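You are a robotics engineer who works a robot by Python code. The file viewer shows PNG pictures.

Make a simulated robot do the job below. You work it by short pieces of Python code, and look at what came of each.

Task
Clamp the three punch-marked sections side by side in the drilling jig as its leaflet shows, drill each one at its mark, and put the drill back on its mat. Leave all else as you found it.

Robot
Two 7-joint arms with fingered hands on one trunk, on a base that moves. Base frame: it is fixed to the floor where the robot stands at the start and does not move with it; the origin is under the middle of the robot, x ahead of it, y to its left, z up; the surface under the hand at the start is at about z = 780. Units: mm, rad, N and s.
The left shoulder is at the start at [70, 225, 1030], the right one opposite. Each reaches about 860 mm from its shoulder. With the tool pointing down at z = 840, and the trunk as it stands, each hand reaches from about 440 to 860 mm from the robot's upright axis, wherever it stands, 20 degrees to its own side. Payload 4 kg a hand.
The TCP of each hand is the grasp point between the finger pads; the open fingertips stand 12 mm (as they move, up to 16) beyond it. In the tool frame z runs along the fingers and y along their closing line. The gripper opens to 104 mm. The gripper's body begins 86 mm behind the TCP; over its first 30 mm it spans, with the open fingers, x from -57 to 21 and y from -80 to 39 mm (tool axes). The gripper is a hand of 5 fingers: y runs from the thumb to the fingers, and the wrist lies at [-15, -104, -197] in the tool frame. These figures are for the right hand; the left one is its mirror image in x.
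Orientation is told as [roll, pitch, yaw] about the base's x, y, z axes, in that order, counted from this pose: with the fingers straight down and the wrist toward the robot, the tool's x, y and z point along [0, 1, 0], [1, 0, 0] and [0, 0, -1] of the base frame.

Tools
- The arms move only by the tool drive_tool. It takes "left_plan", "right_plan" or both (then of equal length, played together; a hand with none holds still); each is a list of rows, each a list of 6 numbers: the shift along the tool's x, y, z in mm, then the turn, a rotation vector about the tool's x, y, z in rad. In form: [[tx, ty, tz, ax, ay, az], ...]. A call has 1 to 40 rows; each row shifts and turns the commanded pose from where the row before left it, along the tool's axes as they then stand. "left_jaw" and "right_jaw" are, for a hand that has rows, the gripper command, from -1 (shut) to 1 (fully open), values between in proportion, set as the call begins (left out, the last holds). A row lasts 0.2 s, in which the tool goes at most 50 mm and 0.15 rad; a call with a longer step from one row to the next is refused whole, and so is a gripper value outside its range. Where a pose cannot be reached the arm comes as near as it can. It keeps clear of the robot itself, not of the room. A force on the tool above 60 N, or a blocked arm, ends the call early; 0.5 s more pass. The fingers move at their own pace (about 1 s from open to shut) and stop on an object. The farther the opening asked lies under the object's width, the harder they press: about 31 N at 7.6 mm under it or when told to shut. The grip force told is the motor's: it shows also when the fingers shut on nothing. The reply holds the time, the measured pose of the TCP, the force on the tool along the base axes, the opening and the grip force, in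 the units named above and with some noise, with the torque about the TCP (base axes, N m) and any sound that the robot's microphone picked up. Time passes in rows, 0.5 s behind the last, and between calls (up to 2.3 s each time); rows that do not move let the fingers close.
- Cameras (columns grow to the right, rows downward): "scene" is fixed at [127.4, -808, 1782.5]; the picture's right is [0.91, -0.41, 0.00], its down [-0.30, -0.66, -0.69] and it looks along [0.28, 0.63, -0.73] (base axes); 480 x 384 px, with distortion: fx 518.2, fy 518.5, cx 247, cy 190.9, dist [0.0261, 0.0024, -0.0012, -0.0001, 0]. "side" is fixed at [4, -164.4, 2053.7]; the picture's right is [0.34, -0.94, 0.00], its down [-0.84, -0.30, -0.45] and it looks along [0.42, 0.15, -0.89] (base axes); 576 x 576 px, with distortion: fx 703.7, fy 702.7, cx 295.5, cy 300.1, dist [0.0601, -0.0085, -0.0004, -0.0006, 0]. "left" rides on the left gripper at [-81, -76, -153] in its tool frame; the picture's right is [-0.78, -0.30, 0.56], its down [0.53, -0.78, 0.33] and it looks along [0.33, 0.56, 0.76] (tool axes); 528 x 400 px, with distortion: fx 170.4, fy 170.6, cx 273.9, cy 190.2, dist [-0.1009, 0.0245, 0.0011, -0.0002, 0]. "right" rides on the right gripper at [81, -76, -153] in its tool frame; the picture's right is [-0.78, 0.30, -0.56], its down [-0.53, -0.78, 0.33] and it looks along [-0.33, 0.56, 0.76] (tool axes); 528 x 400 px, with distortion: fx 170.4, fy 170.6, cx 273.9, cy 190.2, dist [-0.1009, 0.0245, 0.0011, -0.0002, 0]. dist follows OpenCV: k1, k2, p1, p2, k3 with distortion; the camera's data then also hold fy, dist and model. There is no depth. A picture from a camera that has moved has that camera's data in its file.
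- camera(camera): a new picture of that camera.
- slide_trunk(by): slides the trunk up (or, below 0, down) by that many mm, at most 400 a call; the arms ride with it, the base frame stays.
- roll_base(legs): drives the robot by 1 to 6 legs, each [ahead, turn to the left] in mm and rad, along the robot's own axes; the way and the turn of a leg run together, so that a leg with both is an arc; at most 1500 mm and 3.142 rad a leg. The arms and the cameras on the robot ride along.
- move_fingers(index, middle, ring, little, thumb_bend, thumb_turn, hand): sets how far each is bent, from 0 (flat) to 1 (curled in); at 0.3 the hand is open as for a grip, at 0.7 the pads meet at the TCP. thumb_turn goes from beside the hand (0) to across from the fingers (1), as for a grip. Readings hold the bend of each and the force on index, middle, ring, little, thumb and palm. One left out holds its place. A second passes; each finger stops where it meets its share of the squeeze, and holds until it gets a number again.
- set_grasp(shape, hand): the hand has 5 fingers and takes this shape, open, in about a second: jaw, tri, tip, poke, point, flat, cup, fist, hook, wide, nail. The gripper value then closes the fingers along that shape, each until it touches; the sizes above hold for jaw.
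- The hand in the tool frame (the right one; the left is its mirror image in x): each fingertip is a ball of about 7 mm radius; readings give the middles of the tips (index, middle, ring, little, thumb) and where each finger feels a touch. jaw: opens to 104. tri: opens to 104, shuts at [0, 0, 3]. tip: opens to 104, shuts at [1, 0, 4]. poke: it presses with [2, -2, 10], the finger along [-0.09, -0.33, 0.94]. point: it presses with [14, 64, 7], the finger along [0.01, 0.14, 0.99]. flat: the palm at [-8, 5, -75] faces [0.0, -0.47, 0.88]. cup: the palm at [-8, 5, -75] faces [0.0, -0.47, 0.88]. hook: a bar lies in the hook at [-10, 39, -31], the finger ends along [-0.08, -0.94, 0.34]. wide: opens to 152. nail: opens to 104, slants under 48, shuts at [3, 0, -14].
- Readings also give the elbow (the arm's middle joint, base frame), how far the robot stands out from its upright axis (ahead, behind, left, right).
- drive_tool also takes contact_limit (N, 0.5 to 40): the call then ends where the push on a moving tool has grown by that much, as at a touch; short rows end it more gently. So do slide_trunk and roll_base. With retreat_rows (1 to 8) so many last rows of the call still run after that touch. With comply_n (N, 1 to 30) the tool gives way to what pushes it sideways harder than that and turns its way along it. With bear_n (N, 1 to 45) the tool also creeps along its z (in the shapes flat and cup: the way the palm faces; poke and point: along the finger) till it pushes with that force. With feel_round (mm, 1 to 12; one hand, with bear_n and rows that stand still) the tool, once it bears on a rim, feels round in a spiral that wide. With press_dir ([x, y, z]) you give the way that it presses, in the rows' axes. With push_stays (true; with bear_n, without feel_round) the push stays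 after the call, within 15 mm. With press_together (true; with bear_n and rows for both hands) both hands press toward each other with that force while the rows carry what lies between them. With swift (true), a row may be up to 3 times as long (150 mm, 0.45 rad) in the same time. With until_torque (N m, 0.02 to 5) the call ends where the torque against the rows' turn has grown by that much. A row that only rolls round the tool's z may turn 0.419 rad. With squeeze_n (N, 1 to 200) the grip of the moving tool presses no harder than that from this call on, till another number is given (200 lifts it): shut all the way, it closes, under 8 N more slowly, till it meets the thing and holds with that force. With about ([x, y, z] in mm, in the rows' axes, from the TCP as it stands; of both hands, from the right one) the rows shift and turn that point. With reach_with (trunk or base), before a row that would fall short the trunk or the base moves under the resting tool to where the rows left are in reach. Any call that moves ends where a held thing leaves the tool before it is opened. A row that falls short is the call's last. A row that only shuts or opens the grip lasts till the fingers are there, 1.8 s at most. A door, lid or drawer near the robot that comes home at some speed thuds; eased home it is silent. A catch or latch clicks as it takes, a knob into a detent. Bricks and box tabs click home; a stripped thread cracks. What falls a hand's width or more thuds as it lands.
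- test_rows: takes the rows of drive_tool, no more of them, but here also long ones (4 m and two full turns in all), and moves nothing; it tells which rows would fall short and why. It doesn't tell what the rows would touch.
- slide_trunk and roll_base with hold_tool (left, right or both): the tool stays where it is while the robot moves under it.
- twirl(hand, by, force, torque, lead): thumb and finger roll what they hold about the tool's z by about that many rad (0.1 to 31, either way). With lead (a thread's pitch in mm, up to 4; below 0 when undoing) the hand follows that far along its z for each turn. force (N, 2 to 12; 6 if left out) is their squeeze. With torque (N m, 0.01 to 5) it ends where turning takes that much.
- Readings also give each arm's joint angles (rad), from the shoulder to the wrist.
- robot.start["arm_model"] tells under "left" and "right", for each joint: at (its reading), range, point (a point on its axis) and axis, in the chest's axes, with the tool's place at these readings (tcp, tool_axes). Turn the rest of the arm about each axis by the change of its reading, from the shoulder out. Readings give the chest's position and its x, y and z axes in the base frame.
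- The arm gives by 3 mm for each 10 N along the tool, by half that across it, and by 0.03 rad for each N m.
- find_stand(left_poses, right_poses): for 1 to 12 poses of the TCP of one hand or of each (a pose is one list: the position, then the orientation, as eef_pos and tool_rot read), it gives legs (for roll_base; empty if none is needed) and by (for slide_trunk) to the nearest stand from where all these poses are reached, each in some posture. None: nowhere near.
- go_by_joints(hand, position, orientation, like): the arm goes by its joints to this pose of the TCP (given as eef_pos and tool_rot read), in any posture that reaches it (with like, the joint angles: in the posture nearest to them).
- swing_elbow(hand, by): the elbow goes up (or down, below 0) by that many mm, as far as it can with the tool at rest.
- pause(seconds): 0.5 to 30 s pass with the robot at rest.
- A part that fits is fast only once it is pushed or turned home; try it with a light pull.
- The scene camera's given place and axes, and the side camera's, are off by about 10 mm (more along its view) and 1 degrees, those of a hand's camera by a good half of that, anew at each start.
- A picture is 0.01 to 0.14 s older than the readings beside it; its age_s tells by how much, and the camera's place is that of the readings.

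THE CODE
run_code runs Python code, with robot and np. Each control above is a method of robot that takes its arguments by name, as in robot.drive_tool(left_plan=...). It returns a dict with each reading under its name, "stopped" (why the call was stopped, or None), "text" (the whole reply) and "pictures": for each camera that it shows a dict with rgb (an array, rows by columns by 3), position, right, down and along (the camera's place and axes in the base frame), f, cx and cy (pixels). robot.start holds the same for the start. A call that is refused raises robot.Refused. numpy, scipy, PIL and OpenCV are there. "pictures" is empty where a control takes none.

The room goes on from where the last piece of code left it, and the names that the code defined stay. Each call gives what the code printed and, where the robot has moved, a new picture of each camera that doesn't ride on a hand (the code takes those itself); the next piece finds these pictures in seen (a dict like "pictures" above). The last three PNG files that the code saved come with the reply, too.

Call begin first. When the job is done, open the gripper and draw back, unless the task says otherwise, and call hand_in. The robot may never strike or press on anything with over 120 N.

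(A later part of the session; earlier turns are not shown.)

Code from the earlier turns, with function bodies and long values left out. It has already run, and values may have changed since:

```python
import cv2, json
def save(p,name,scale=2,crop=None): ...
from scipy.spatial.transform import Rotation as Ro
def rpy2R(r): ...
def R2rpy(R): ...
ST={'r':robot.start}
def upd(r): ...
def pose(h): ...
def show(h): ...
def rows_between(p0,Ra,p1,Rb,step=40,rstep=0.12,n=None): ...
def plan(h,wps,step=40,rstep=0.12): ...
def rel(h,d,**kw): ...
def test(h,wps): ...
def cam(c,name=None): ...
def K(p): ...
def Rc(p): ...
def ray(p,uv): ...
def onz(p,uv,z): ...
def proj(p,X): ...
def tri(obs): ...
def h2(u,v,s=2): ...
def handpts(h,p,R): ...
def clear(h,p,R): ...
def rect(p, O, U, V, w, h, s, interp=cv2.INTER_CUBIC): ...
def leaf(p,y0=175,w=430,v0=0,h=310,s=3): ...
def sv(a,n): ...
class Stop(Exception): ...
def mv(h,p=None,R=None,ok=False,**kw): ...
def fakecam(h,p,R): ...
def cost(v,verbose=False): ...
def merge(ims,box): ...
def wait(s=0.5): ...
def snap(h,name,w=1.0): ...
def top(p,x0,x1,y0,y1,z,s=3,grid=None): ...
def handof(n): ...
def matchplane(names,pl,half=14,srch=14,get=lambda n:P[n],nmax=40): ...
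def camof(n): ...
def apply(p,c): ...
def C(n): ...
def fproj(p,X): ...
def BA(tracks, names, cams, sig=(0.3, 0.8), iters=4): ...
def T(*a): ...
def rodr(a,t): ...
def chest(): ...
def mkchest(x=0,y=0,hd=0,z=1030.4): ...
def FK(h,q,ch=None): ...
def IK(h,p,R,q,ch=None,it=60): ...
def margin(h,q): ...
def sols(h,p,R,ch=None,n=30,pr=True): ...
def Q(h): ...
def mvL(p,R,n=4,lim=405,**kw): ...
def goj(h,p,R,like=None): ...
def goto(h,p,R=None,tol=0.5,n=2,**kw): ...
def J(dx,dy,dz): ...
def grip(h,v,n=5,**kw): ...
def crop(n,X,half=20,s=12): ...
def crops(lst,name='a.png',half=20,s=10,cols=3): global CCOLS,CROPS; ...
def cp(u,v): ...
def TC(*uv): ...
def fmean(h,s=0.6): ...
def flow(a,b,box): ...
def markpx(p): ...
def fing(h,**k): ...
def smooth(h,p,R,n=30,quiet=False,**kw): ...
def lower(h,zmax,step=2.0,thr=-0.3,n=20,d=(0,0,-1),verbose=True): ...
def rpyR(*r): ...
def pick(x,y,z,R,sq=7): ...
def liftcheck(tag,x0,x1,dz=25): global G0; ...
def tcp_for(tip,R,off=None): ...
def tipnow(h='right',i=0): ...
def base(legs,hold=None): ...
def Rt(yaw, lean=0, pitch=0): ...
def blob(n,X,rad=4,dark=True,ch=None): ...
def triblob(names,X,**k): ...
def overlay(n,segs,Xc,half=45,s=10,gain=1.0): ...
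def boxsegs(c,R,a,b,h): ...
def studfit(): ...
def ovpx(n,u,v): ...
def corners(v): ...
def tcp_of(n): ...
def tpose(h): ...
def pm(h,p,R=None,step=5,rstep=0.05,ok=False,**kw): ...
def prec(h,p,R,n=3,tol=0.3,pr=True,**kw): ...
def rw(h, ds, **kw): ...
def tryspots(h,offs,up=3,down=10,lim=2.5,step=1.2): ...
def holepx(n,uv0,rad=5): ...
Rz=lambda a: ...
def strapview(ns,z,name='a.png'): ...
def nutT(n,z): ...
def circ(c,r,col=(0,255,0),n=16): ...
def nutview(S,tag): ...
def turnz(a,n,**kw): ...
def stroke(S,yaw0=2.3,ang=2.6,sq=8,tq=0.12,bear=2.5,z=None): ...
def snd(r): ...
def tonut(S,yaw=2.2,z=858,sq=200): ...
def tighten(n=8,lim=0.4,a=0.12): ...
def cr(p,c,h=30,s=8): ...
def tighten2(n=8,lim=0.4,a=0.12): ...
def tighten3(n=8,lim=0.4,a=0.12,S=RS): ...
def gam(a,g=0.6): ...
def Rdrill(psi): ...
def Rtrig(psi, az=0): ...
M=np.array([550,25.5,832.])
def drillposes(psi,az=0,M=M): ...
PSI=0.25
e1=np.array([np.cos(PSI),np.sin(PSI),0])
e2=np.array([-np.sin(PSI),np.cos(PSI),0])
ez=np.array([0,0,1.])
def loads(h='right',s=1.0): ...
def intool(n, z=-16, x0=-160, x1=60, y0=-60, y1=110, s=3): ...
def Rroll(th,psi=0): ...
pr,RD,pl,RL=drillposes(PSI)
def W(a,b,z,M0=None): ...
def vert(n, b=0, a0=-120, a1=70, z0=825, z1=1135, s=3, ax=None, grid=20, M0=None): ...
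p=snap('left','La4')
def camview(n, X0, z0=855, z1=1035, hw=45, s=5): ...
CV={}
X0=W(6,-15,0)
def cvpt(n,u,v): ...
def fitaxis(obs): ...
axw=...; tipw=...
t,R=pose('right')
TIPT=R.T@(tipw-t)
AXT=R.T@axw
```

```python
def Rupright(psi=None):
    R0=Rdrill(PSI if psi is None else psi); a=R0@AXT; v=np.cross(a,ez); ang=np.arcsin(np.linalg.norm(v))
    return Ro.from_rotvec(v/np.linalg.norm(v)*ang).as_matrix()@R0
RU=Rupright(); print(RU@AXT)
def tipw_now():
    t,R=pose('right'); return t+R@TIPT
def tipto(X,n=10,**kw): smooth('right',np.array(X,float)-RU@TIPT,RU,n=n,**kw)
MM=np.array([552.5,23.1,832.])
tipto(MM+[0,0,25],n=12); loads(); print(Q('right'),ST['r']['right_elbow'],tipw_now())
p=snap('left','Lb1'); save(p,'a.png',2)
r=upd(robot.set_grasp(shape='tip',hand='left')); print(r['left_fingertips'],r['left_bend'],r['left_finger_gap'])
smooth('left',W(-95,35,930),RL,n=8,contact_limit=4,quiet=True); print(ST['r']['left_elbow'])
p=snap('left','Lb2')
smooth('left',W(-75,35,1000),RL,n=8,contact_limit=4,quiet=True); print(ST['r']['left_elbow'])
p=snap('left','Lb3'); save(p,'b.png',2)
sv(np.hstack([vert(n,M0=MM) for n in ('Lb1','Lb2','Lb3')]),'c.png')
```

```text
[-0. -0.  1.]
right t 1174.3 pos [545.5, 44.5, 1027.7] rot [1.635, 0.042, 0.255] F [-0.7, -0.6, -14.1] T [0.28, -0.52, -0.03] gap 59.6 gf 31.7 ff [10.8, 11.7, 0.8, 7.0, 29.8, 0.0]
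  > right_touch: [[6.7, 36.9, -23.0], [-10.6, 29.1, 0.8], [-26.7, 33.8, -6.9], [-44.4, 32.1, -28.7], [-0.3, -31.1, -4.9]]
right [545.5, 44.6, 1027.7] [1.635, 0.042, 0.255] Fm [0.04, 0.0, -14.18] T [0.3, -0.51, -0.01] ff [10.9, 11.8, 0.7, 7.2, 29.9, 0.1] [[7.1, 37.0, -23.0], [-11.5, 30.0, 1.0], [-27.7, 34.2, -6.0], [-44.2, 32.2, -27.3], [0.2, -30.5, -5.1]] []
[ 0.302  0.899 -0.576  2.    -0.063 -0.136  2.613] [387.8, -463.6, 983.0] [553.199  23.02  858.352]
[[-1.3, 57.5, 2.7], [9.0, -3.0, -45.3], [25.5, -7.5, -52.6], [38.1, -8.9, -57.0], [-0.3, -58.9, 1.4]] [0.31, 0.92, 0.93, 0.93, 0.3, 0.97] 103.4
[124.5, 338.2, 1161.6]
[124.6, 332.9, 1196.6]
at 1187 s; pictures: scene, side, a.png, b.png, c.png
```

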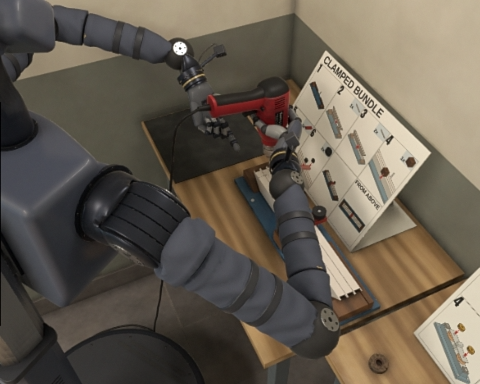

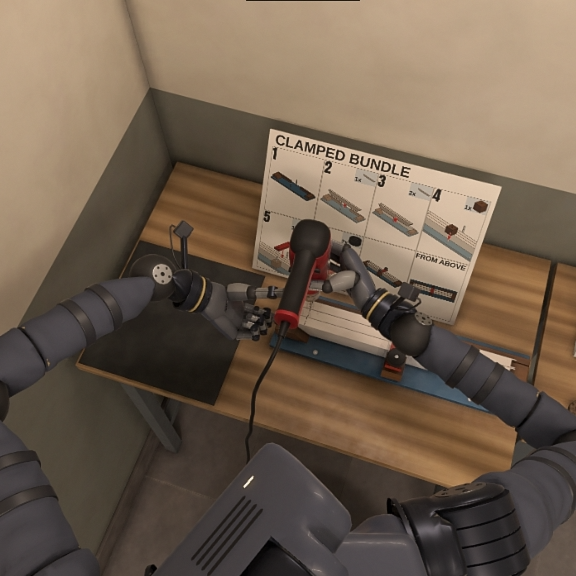

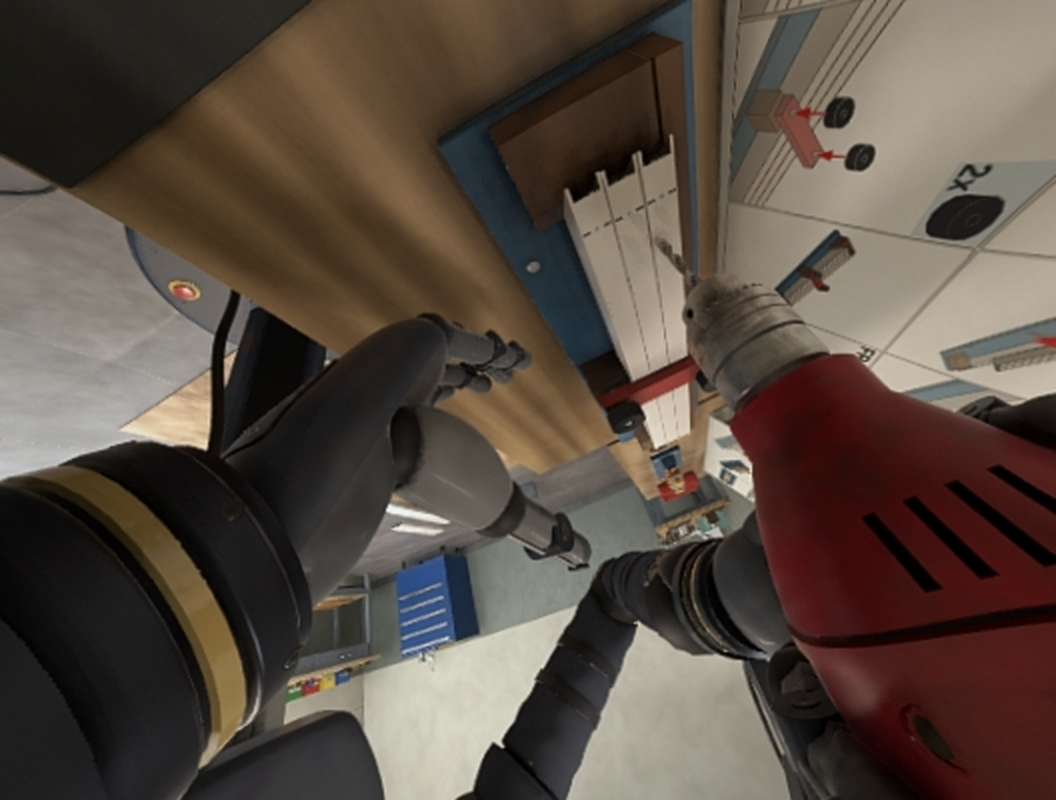

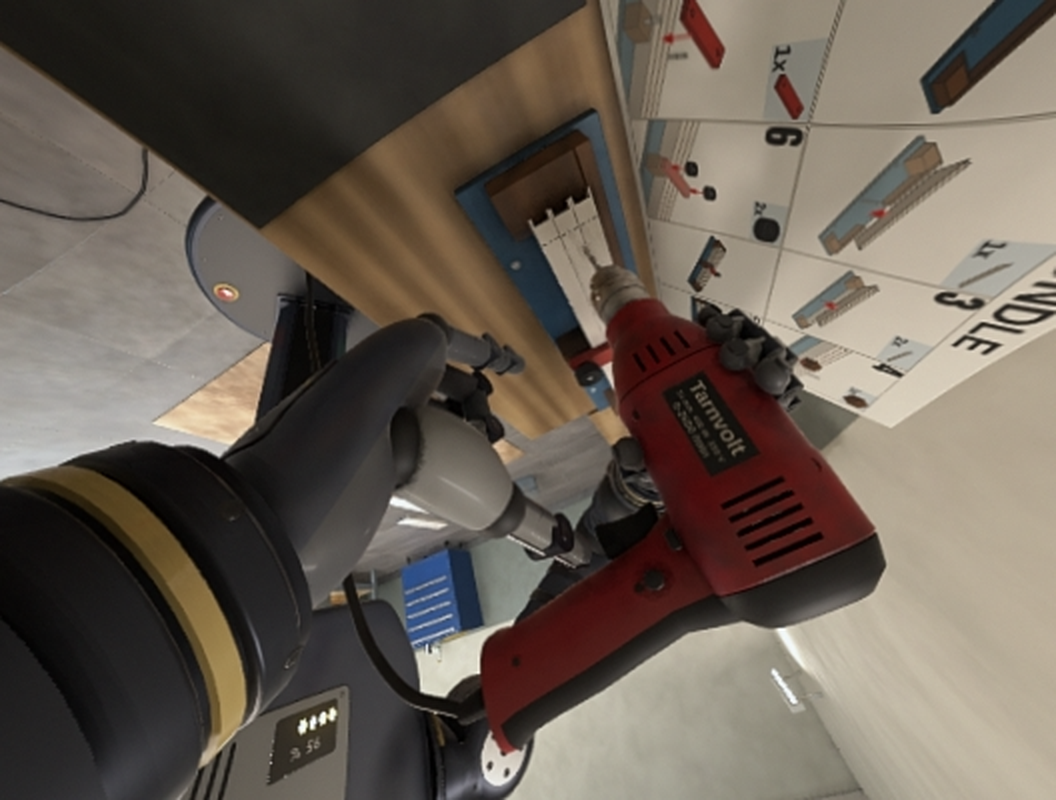

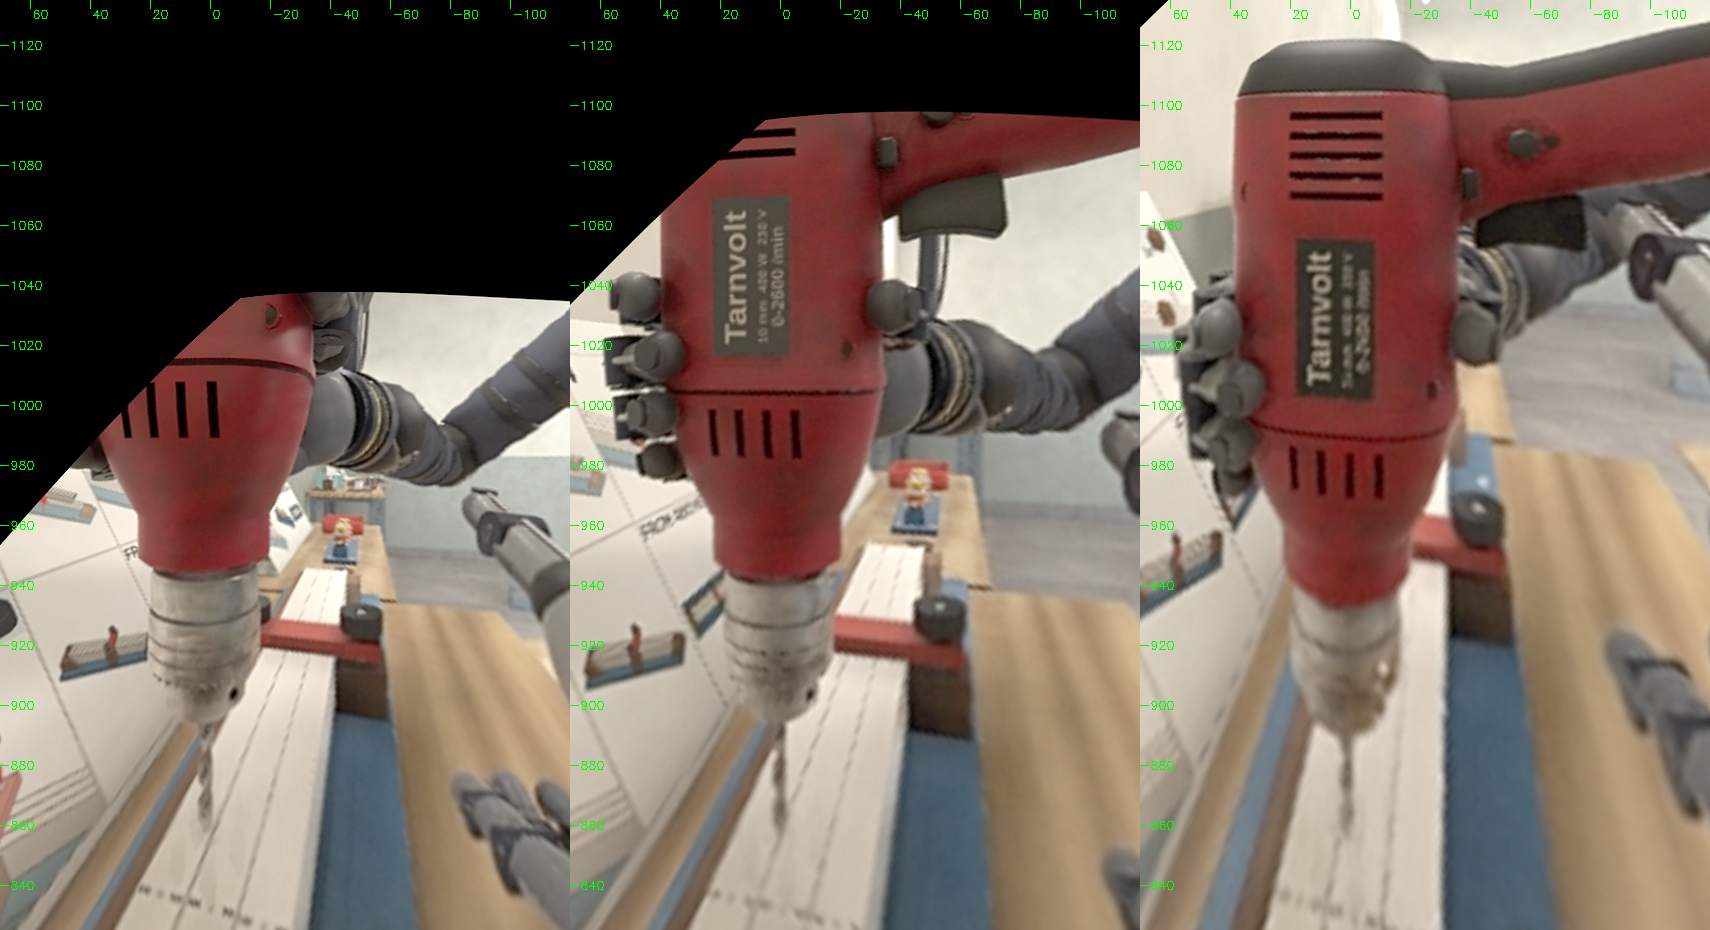

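```python
s=cam('side','sb3'); c=cam('scene','cb3'); snap('right','Rb3',0)
def hor(n,z,a0=-200,a1=70,b0=-90,b1=110,s=3,M0=None,grid=20):
    im=gam(rect(C(n),W(a1,b1,z,M0),-e2,-e1,b1-b0,a1-a0,s),0.65).copy()
    for b in np.arange(np.ceil(b0/grid)*grid,b1,grid):
        x=int((b1-b)*s); cv2.line(im,(x,0),(x,8),(0,255,0),1); cv2.putText(im,'%d'%b,(x+2,18),0,0.4,(0,255,0),1)
    for a in np.arange(np.ceil(a0/grid)*grid,a1,grid):
        v=int((a1-a)*s); cv2.line(im,(0,v),(8,v),(0,255,0),1); cv2.putText(im,'%d'%a,(10,v+4),0,0.4,(0,255,0),1)
    x=int(b1*s); 
    for v in range(0,im.shape[0],12): cv2.line(im,(x,v),(x,v+3),(0,255,255),1)
    return im
sv(np.hstack([hor('sb3',1095,M0=MM),hor('cb3',1095,M0=MM)]),'a.png')
sv(np.hstack([vert(n,M0=MM,a0=-180,a1=50,z0=1000,z1=1150,s=3) for n in ('Lb3','Rb3')]),'b.png')
print(C('Rb3')['position'],C('Lb3')['position'])
```

```text
[ 514.574 -127.547 1103.058] [ 515.769  207.826 1085.164]
at 1187 s; pictures: a.png, b.png
```

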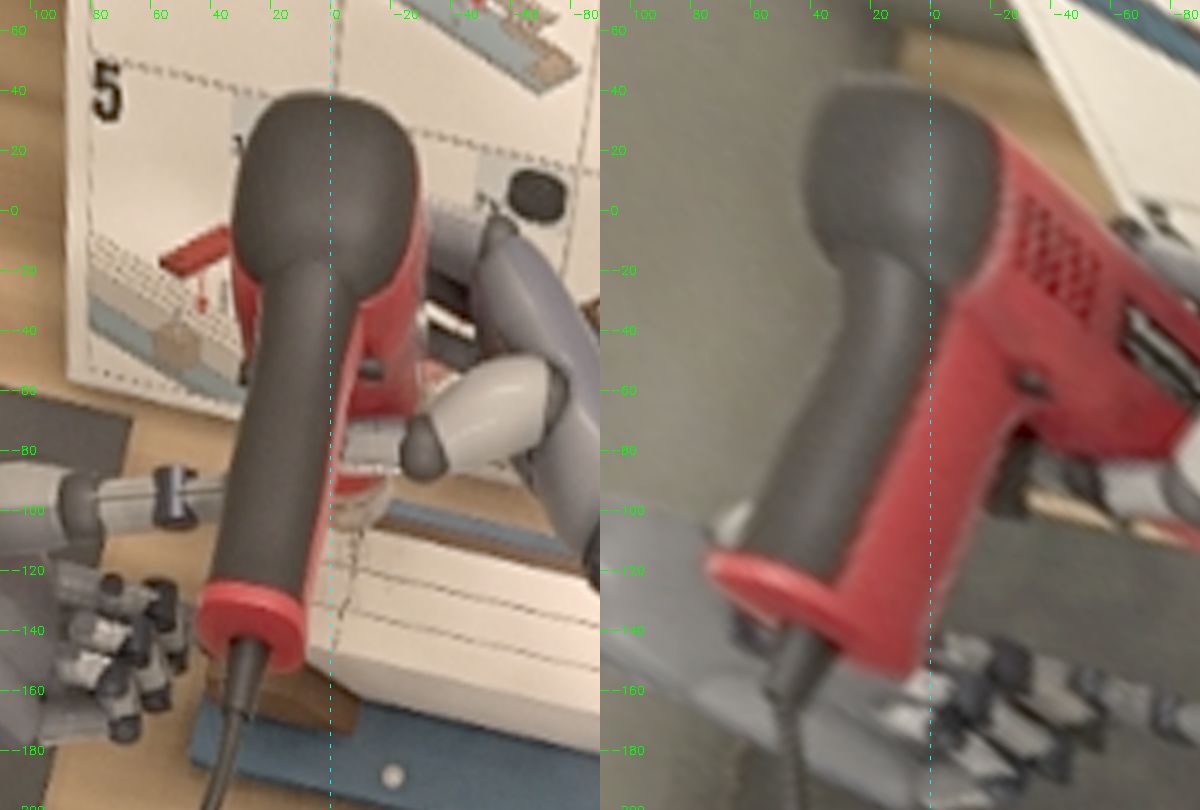

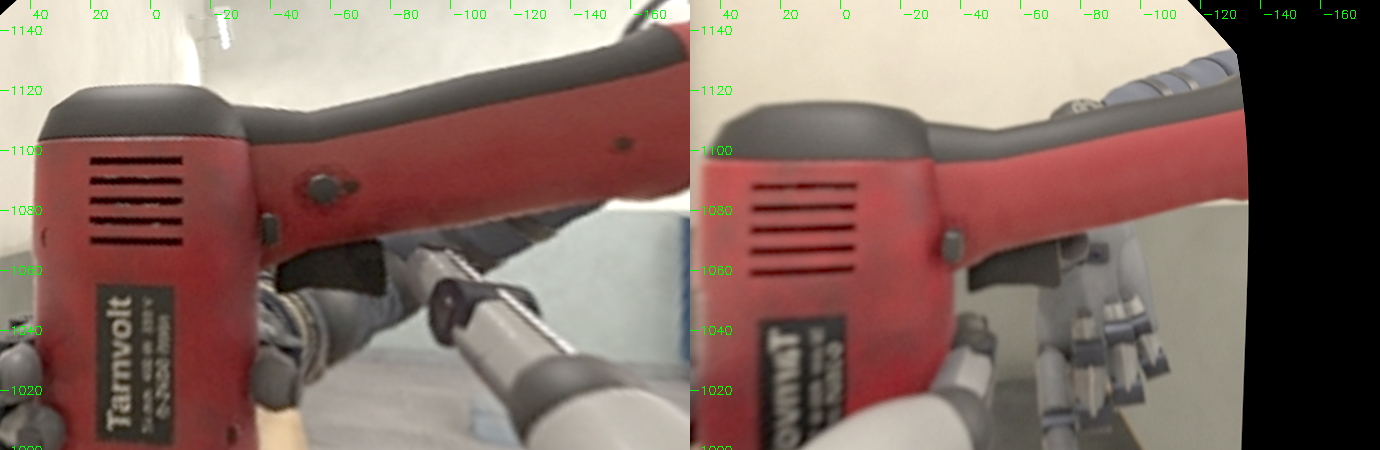

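```python
PD=PSI-0.165; d1=np.array([np.cos(PD),np.sin(PD),0]); d2=np.array([-np.sin(PD),np.cos(PD),0]); RLT=Rtrig(PD)
def D(a,b,z,T=None):
    T=tipw_now() if T is None else T
    return T+a*d1+b*d2+z*ez
T0=np.array([553.2,23.3,857.5])
smooth('left',D(-66,42,143,T0),RLT,n=8,contact_limit=3,quiet=True); print(ST['r']['left_elbow'])
grip('left',0.6)
smooth('left',D(-64,42,228,T0),RLT,n=8,contact_limit=3,quiet=True); print(ST['r']['left_elbow'])
snap('left','Lc0',0.5); snap('right','Rc0',0)
smooth('left',D(-62,3,228,T0),RLT,n=8,contact_limit=3); print(ST['r']['left_elbow'],Q('left'))
p=snap('left','Lc1'); save(p,'a.png',2); snap('right','Rc1',0); cam('side','sc1')
sv(np.hstack([vert(n,b=10,M0=MM,a0=-130,a1=20,z0=1000,z1=1150,s=4) for n in ('Lc1','Rc1')]+[hor('sc1',1120,a0=-130,a1=20,b0=-50,b1=100,s=4,M0=MM)]),'b.png')
loads(); loads('left')
```

```text
[154.1, 309.4, 1181.0]
left t 1190.1 pos [484.0, 60.1, 1000.7] rot [1.045, 1.572, 2.702] F [-0.1, 0.4, -0.9] T [-0.01, 0.0, 0.01] gap 84.5 gf 0.0 ff [0.0, 0.0, 0.0, 0.0, 0.0, 0.0]
  > right_touch: [[6.7, 37.2, -23.4], [-11.9, 30.3, 1.4], [-26.4, 34.1, -6.1], [-44.0, 33.1, -29.0], [0.4, -30.5, -4.3]]
[0.38, 0.93, 0.95, 0.96, 0.37, 0.99] [[0.6, 48.1, 3.8], [9.3, -3.2, -47.2], [24.7, -6.4, -55.3], [36.2, -8.6, -62.8], [0.1, -48.7, 3.5]]
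[149.4, 311.6, 1229.1]
left t 1197.1 pos [490.4, 20.3, 1085.1] rot [1.058, 1.57, 2.715] F [0.5, 0.2, -0.4] T [0.0, -0.04, -0.02] gap 84.5 gf 0.2 ff [0.0, 0.0, 0.1, 0.0, 0.1, 0.0]
  > right_touch: [[6.6, 37.4, -22.6], [-12.5, 30.2, 1.8], [-26.5, 33.5, -5.9], [-44.1, 33.5, -29.0], [-0.1, -31.2, -3.9]]
[162.4, 302.5, 1228.7] [ 1.693  0.244 -1.785  1.218 -0.476  1.147 -1.408]
right [545.6, 44.6, 1027.6] [1.636, 0.041, 0.255] Fm [-0.43, -0.1, -13.96] T [0.27, -0.49, -0.01] ff [9.4, 12.1, 0.9, 6.5, 28.9, 0.1] [[7.4, 37.0, -22.4], [-11.5, 30.3, 1.5], [-26.4, 34.3, -5.8], [-44.3, 32.7, -29.1], [-0.4, -31.4, -4.2]] []
left [490.6, 20.4, 1085.0] [1.138, 1.57, 2.795] Fm [-0.07, -0.08, -0.01] T [0.04, -0.01, 0.0] ff [0.1, 0.0, 0.1, 0.1, 0.0, 0.0] None []
at 1200 s; pictures: scene, side, a.png, b.png
```

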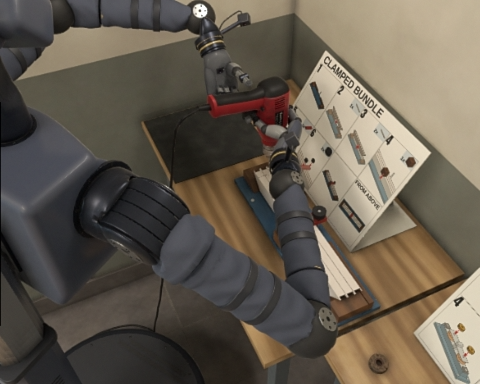

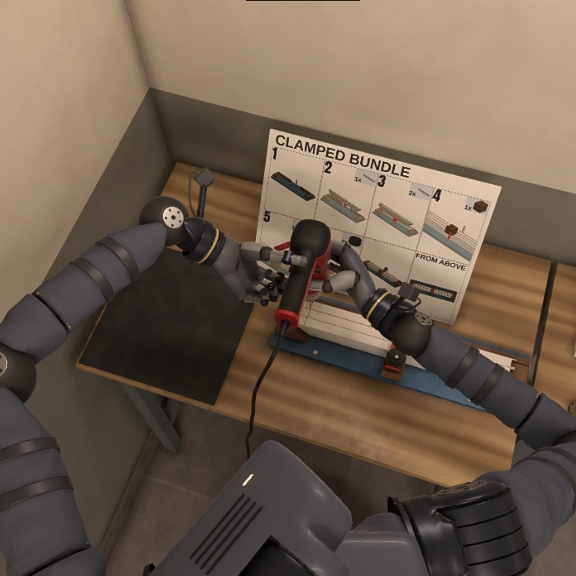

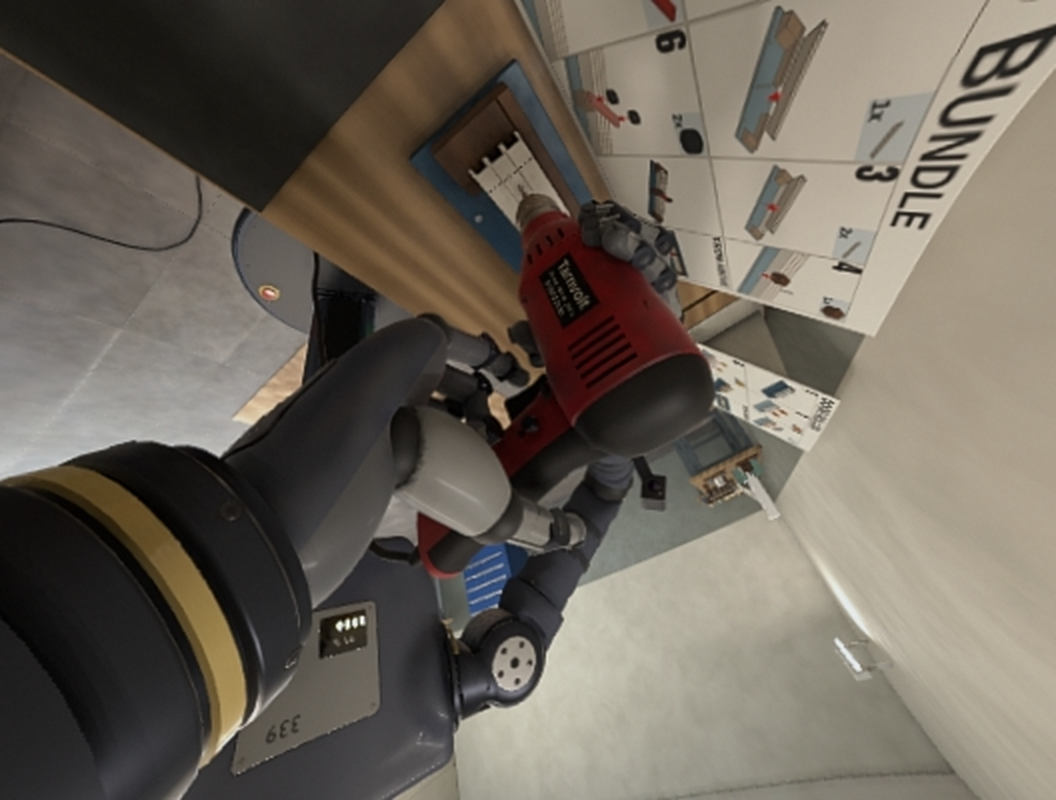

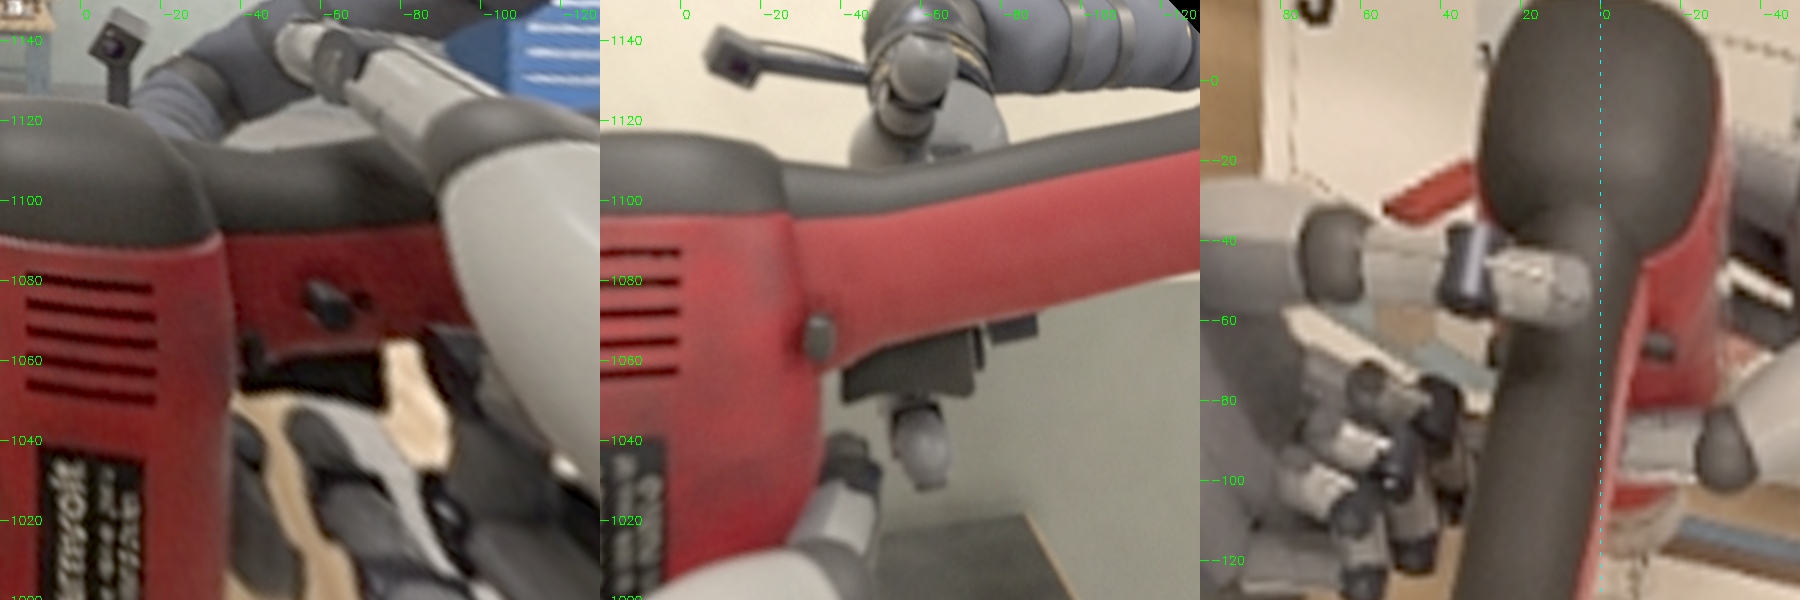

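```python
def extra(r):
    known=('time','left_','right_','trunk travel','robot x','stands out','chest','stops so far','left joints','right joints')
    return [l for l in r['text'].split('\n') if not l.startswith(known)]
def both(r=None):
    r=ST['r'] if r is None else r
    g=lambda h:np.array(r.get(h+'_mean force',r[h+'_force']))
    print('t%.1f'%r['time'],'R',r['right_eef_pos'],'F',g('right'),'T',r['right_torque'],'| L',r['left_eef_pos'],'F',g('left'),'gap',r['left_finger_gap'],'ff',r['left_finger forces'][0],r['left_finger forces'][4],'| sumF',(g('right')+g('left')).round(1),extra(r))
def trig(v,sq=None,n=5):
    kw={} if sq is None else dict(squeeze_n=sq)
    r=upd(robot.drive_tool(left_plan=[[0]*6]*n,left_jaw=v,**kw)); both(r); return r
trig(0.25,3)
r=trig(-1,2,n=8); print(r['left_fingertips'],r.get('left_touch'))
snap('right','Rc2',0)
for sq in (4,6):
    r=trig(-1,sq); print(r['left_fingertips'][0],r['left_fingertips'][4],r.get('left_touch'))
    if extra(r): break
snap('right','Rc3',0); snap('left','Lc3',0)
if extra(r): trig(0.5)
sv(np.hstack([vert(n,b=10,M0=MM,a0=-130,a1=20,z0=1000,z1=1150,s=4) for n in ('Rc1','Rc2','Rc3')]),'b.png')
```

```text
t1202.3 R [545.6, 44.7, 1027.8] F [ -0.18   0.16 -13.73] T [0.22, -0.48, -0.02] | L [490.5, 20.4, 1084.8] F [-0.07  0.03 -0.24] gap 66.5 ff 0.9 0.0 | sumF [ -0.2   0.2 -14. ] []
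t1205.0 R [545.5, 44.7, 1027.8] F [ -0.22   0.4  -13.11] T [0.24, -0.48, -0.04] | L [490.6, 20.2, 1084.8] F [-0.15 -0.38 -0.49] gap 57.2 ff 2.0 1.0 | sumF [ -0.4   0.  -13.6] []
[[-0.4, 39.8, 4.2], [8.7, -4.1, -51.5], [25.2, -6.7, -59.6], [37.1, -6.0, -64.8], [0.4, -32.0, 2.2]] [[0.5, 34.0, 3.5], None, None, None, [1.4, -26.7, 0.4]]
t1206.1 R [545.5, 44.8, 1027.9] F [ -0.37   0.01 -12.68] T [0.27, -0.47, -0.05] | L [490.6, 20.4, 1084.8] F [ 0.07 -0.7   0.13] gap 56.0 ff 4.0 2.6 | sumF [ -0.3  -0.7 -12.5] []
[-0.7, 37.2, 3.5] [0.4, -32.0, 2.2] [[0.1, 33.4, 4.3], None, None, None, [0.5, -26.0, 2.9]]
t1207.2 R [545.6, 44.7, 1027.6] F [  0.08   0.33 -12.98] T [0.25, -0.48, -0.01] | L [490.5, 20.3, 1084.9] F [-0.03 -0.39 -0.11] gap 54.4 ff 5.1 4.4 | sumF [  0.   -0.1 -13.1] []
[0.1, 36.6, 3.8] [-0.3, -30.2, 2.9] [[0.0, 32.0, 4.3], None, None, None, [1.1, -24.6, 2.3]]
at 1207 s; pictures: scene, side, b.png
```

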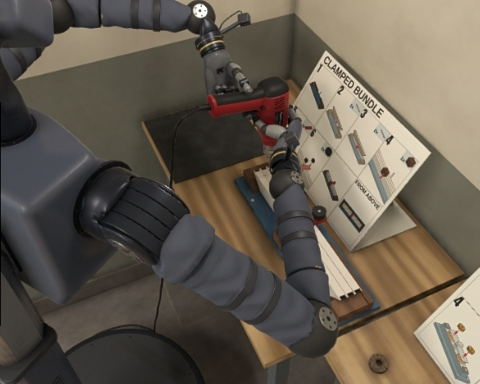

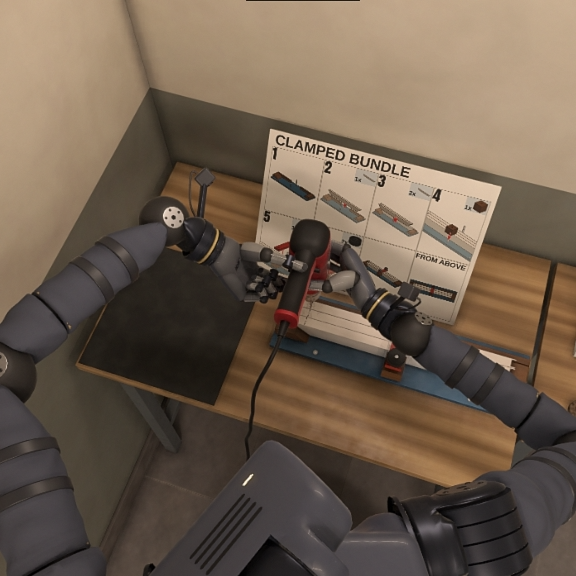

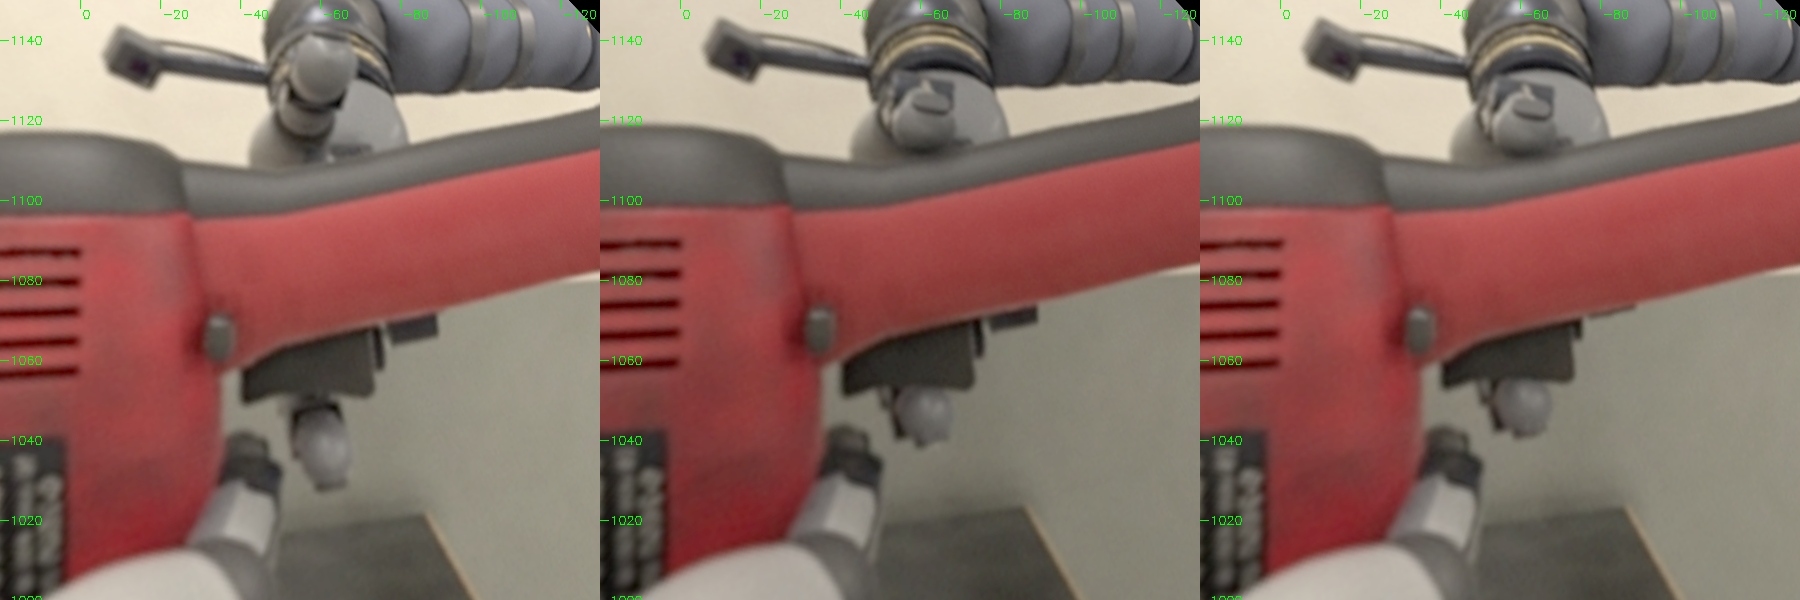

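```python
for sq in (8,11,14,18):
    r=trig(-1,sq); print(r['left_fingertips'][0],r['left_fingertips'][4],r.get('left_touch'))
    if extra(r): break
snap('right','Rc4',0); snap('left','Lc4',0)
print(r['text'])
r=trig(-1,3); r=trig(-1,3)
snap('right','Rc5',0)
sv(np.hstack([vert(n,b=10,M0=MM,a0=-130,a1=20,z0=1000,z1=1150,s=4) for n in ('Rc3','Rc4','Rc5')]),'b.png')
```

```text
t1208.3 R [545.6, 44.8, 1027.5] F [  0.04   0.44 -13.77] T [0.21, -0.51, -0.02] | L [490.4, 20.1, 1085.0] F [-0.36 -0.48 -0.05] gap 50.8 ff 6.6 6.5 | sumF [ -0.3  -0.  -13.8] []
[-0.9, 34.8, 3.8] [0.4, -30.3, 2.5] [[-0.2, 30.5, 4.1], None, None, None, [1.0, -24.7, 0.9]]
t1209.6 R [545.6, 44.8, 1027.3] F [  0.49   0.97 -14.87] T [0.22, -0.55, -0.06] | L [490.5, 20.0, 1085.2] F [-0.13 -0.48  0.94] gap 48.1 ff 8.6 9.4 | sumF [  0.4   0.5 -13.9] ['heard: click']
[0.0, 33.4, 4.5] [-0.2, -29.1, 3.1] [[-0.1, 28.8, 4.5], None, None, None, [1.7, -23.9, 2.5]]
time: 1209.6
left_eef_pos: [490.5, 20.0, 1085.2]
left_tool_rot: [0.562, 1.57, 2.218]
left_force: [-0.3, -1.0, 1.2]
left_mean force: [-0.13, -0.48, 0.94]
left_torque: [0.02, -0.02, 0.02]
left_finger_gap: 48.1
left_gripper_force: 10.7
left_shape: tip
left_bend: [0.5, 1.0, 1.0, 1.0, 0.52, 1.0]
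left_finger forces: [8.6, 0.0, 0.0, 0.1, 9.4, 0.1]
left_fingertips: [[0.0, 33.4, 4.5], [8.7, -1.7, -58.4], [25.5, -4.0, -65.4], [37.0, -5.3, -69.9], [-0.2, -29.1, 3.1]]
left_touch: [[-0.1, 28.8, 4.5], -, -, -, [1.7, -23.9, 2.5]]
left_joint angles: [1.695, 0.244, -1.785, 1.218, -0.476, 1.147, -1.408]
left_elbow: [162.4, 302.5, 1228.7]
right_eef_pos: [545.6, 44.8, 1027.3]
right_tool_rot: [1.634, 0.044, 0.253]
right_force: [0.5, 0.4, -13.9]
right_mean force: [0.49, 0.97, -14.87]
right_torque: [0.22, -0.55, -0.06]
right_finger_gap: 58.5
right_gripper_force: 31.6
right_shape: jaw
right_bend: [0.44, 0.5, 0.48, 0.47, 0.54, 1.0]
right_finger forces: [9.2, 12.1, 1.0, 7.0, 29.3, 0.0]
right_fingertips: [[4.7, 41.0, 5.5], [-11.2, 33.4, 4.1], [-29.5, 35.6, 0.0], [-42.5, 39.0, -12.1], [-1.2, -34.5, 2.9]]
right_touch: [[7.2, 37.1, -22.1], [-11.9, 30.1, 1.3], [-27.5, 34.4, -6.0], [-44.3, 33.6, -28.9], [-1.0, -30.7, -5.2]]
right_joint angles: [0.283, 0.883, -0.569, 1.984, -0.077, -0.12, 2.604]
right_elbow: [384.6, -463.9, 989.5]
left joints allow a turn about the tool's z of: [1.745, -0.873]
trunk travel left (down, up): [-688.0, 252.0]
robot x, y, heading: [-5.5, -155.4, 0.596]
stands out: [651.0, 270.0, 360.0, 555.0]
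chest position: [0.7, -156.1, 1192.7]
chest axes: [[0.8259, 0.5638, -0.0017], [-0.5638, 0.8259, 0.0005], [0.0016, 0.0005, 1.0]]
heard: click
stops so far: 1
t1211.6 R [545.4, 44.7, 1027.9] F [ -0.29   0.78 -13.58] T [0.16, -0.46, -0.09] | L [490.6, 20.4, 1084.6] F [ 0.13 -0.37  0.23] gap 54.2 ff 4.8 3.3 | sumF [ -0.2   0.4 -13.4] []
t1212.7 R [545.5, 44.7, 1027.8] F [ -0.91   0.37 -12.39] T [0.28, -0.44, -0.06] | L [490.6, 20.4, 1084.7] F [ 0.47 -0.28 -0.17] gap 54.1 ff 4.8 3.2 | sumF [ -0.4   0.1 -12.6] []
at 1213 s; pictures: scene, side, b.png
```

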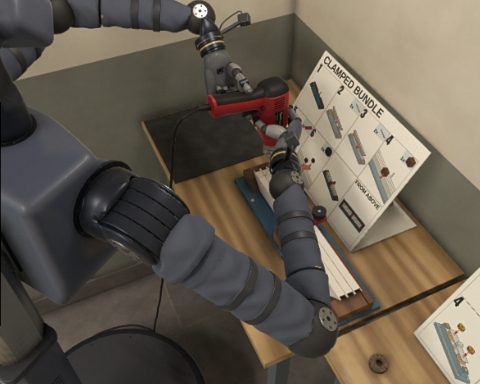

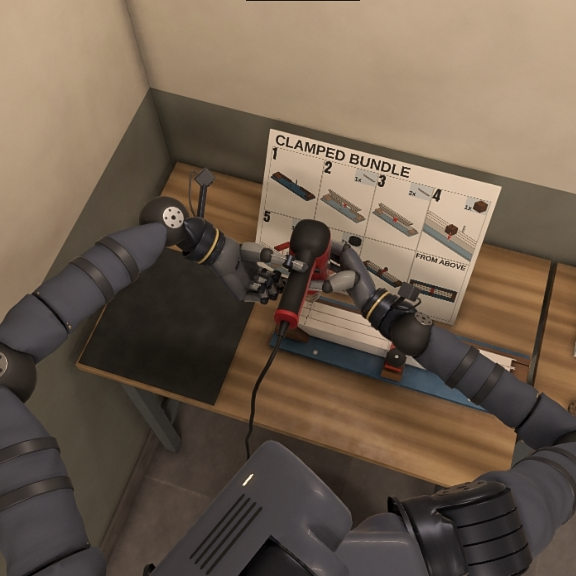

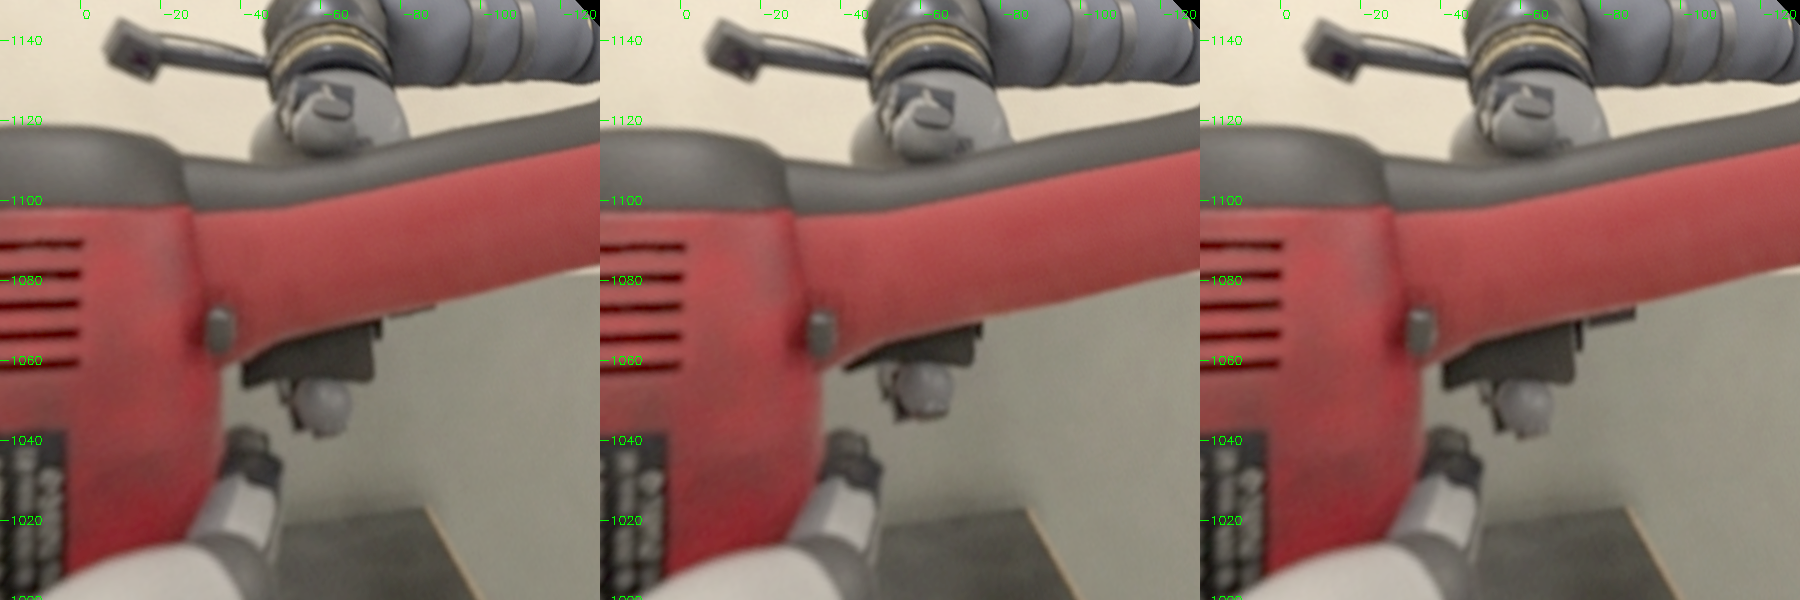

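```python
snap('left','Lc5',0)
X0=W(0,0,0,MM)
sv(np.hstack([camview(n,X0,z0=820,z1=1000,hw=40,s=4) for n in ('Lc1','Lc3','Lc4','Lc5')]),'a.png')
```

```text
at 1213 s; pictures: a.png
```

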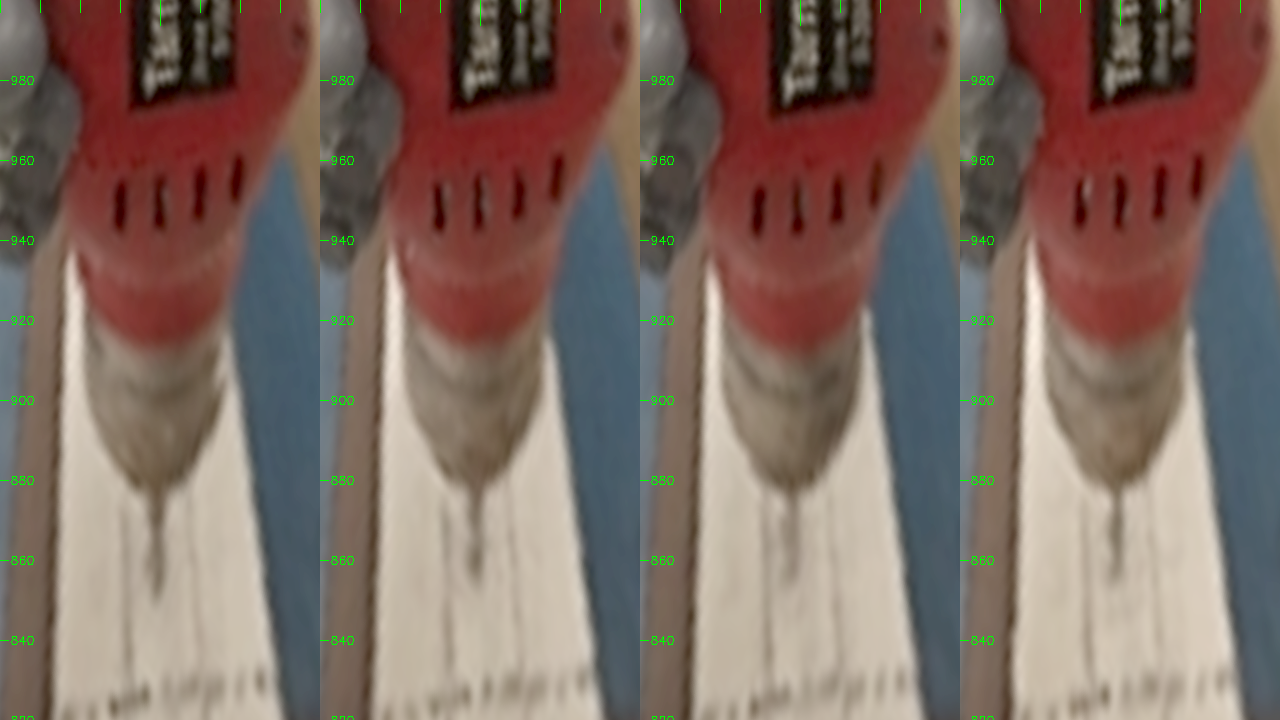

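```python
r=trig(-1,14); r=trig(-1,18)
r=upd(robot.pause(seconds=1.5)); both(r)
snap('right','Rc6',0); snap('left','Lc6',0); cam('scene','cc6'); cam('side','sc6')
r=upd(robot.pause(seconds=0.5)); both(r); snap('left','Lc7',0)
r=trig(-1,3); r=upd(robot.pause(seconds=2)); both(r)
snap('left','Lc8',0); cam('scene','cc8')
sv(np.hstack([camview(n,X0,z0=820,z1=1000,hw=40,s=4) for n in ('Lc5','Lc6','Lc7','Lc8')]),'a.png')
sv(np.hstack([vert(n,b=10,M0=MM,a0=-130,a1=20,z0=1000,z1=1150,s=4) for n in ('Rc5','Rc6')]),'b.png')
```

```text
t1213.8 R [545.7, 45.0, 1026.7] F [  0.14   0.56 -14.35] T [0.22, -0.57, -0.08] | L [490.4, 20.0, 1085.4] F [-0.09 -0.02  0.79] gap 46.1 ff 11.9 13.4 | sumF [  0.1   0.5 -13.6] ['heard: click']
t1215.0 R [545.7, 45.2, 1026.5] F [ -0.18   1.06 -15.47] T [0.17, -0.62, -0.12] | L [490.8, 20.2, 1085.1] F [ 0.11 -0.97  1.71] gap 44.2 ff 16.1 17.1 | sumF [ -0.1   0.1 -13.8] []
t1216.6 R [545.8, 45.2, 1026.6] F [ -1.06   0.84 -15.08] T [0.21, -0.61, -0.1] | L [490.7, 20.1, 1085.2] F [ 1.03 -0.7   1.52] gap 44.2 ff 16.2 17.1 | sumF [ -0.    0.1 -13.6] []
t1218.0 R [545.8, 45.2, 1026.6] F [ -1.12   0.86 -14.73] T [0.24, -0.64, -0.08] | L [490.7, 20.1, 1085.1] F [ 0.67 -0.85  1.54] gap 44.2 ff 16.3 17.1 | sumF [ -0.5   0.  -13.2] []
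t1219.7 R [545.7, 45.0, 1026.9] F [ -1.4    0.56 -13.71] T [0.21, -0.58, -0.07] | L [490.7, 20.4, 1084.6] F [ 1.19 -0.42  0.6 ] gap 52.9 ff 5.2 4.5 | sumF [ -0.2   0.1 -13.1] []
t1221.7 R [545.7, 45.0, 1026.9] F [ -1.82  -0.11 -13.12] T [0.17, -0.6, -0.08] | L [490.8, 20.4, 1084.7] F [1.61 0.12 0.  ] gap 53.2 ff 5.3 4.3 | sumF [ -0.2   0.  -13.1] []
at 1222 s; pictures: scene, side, a.png, b.png
```

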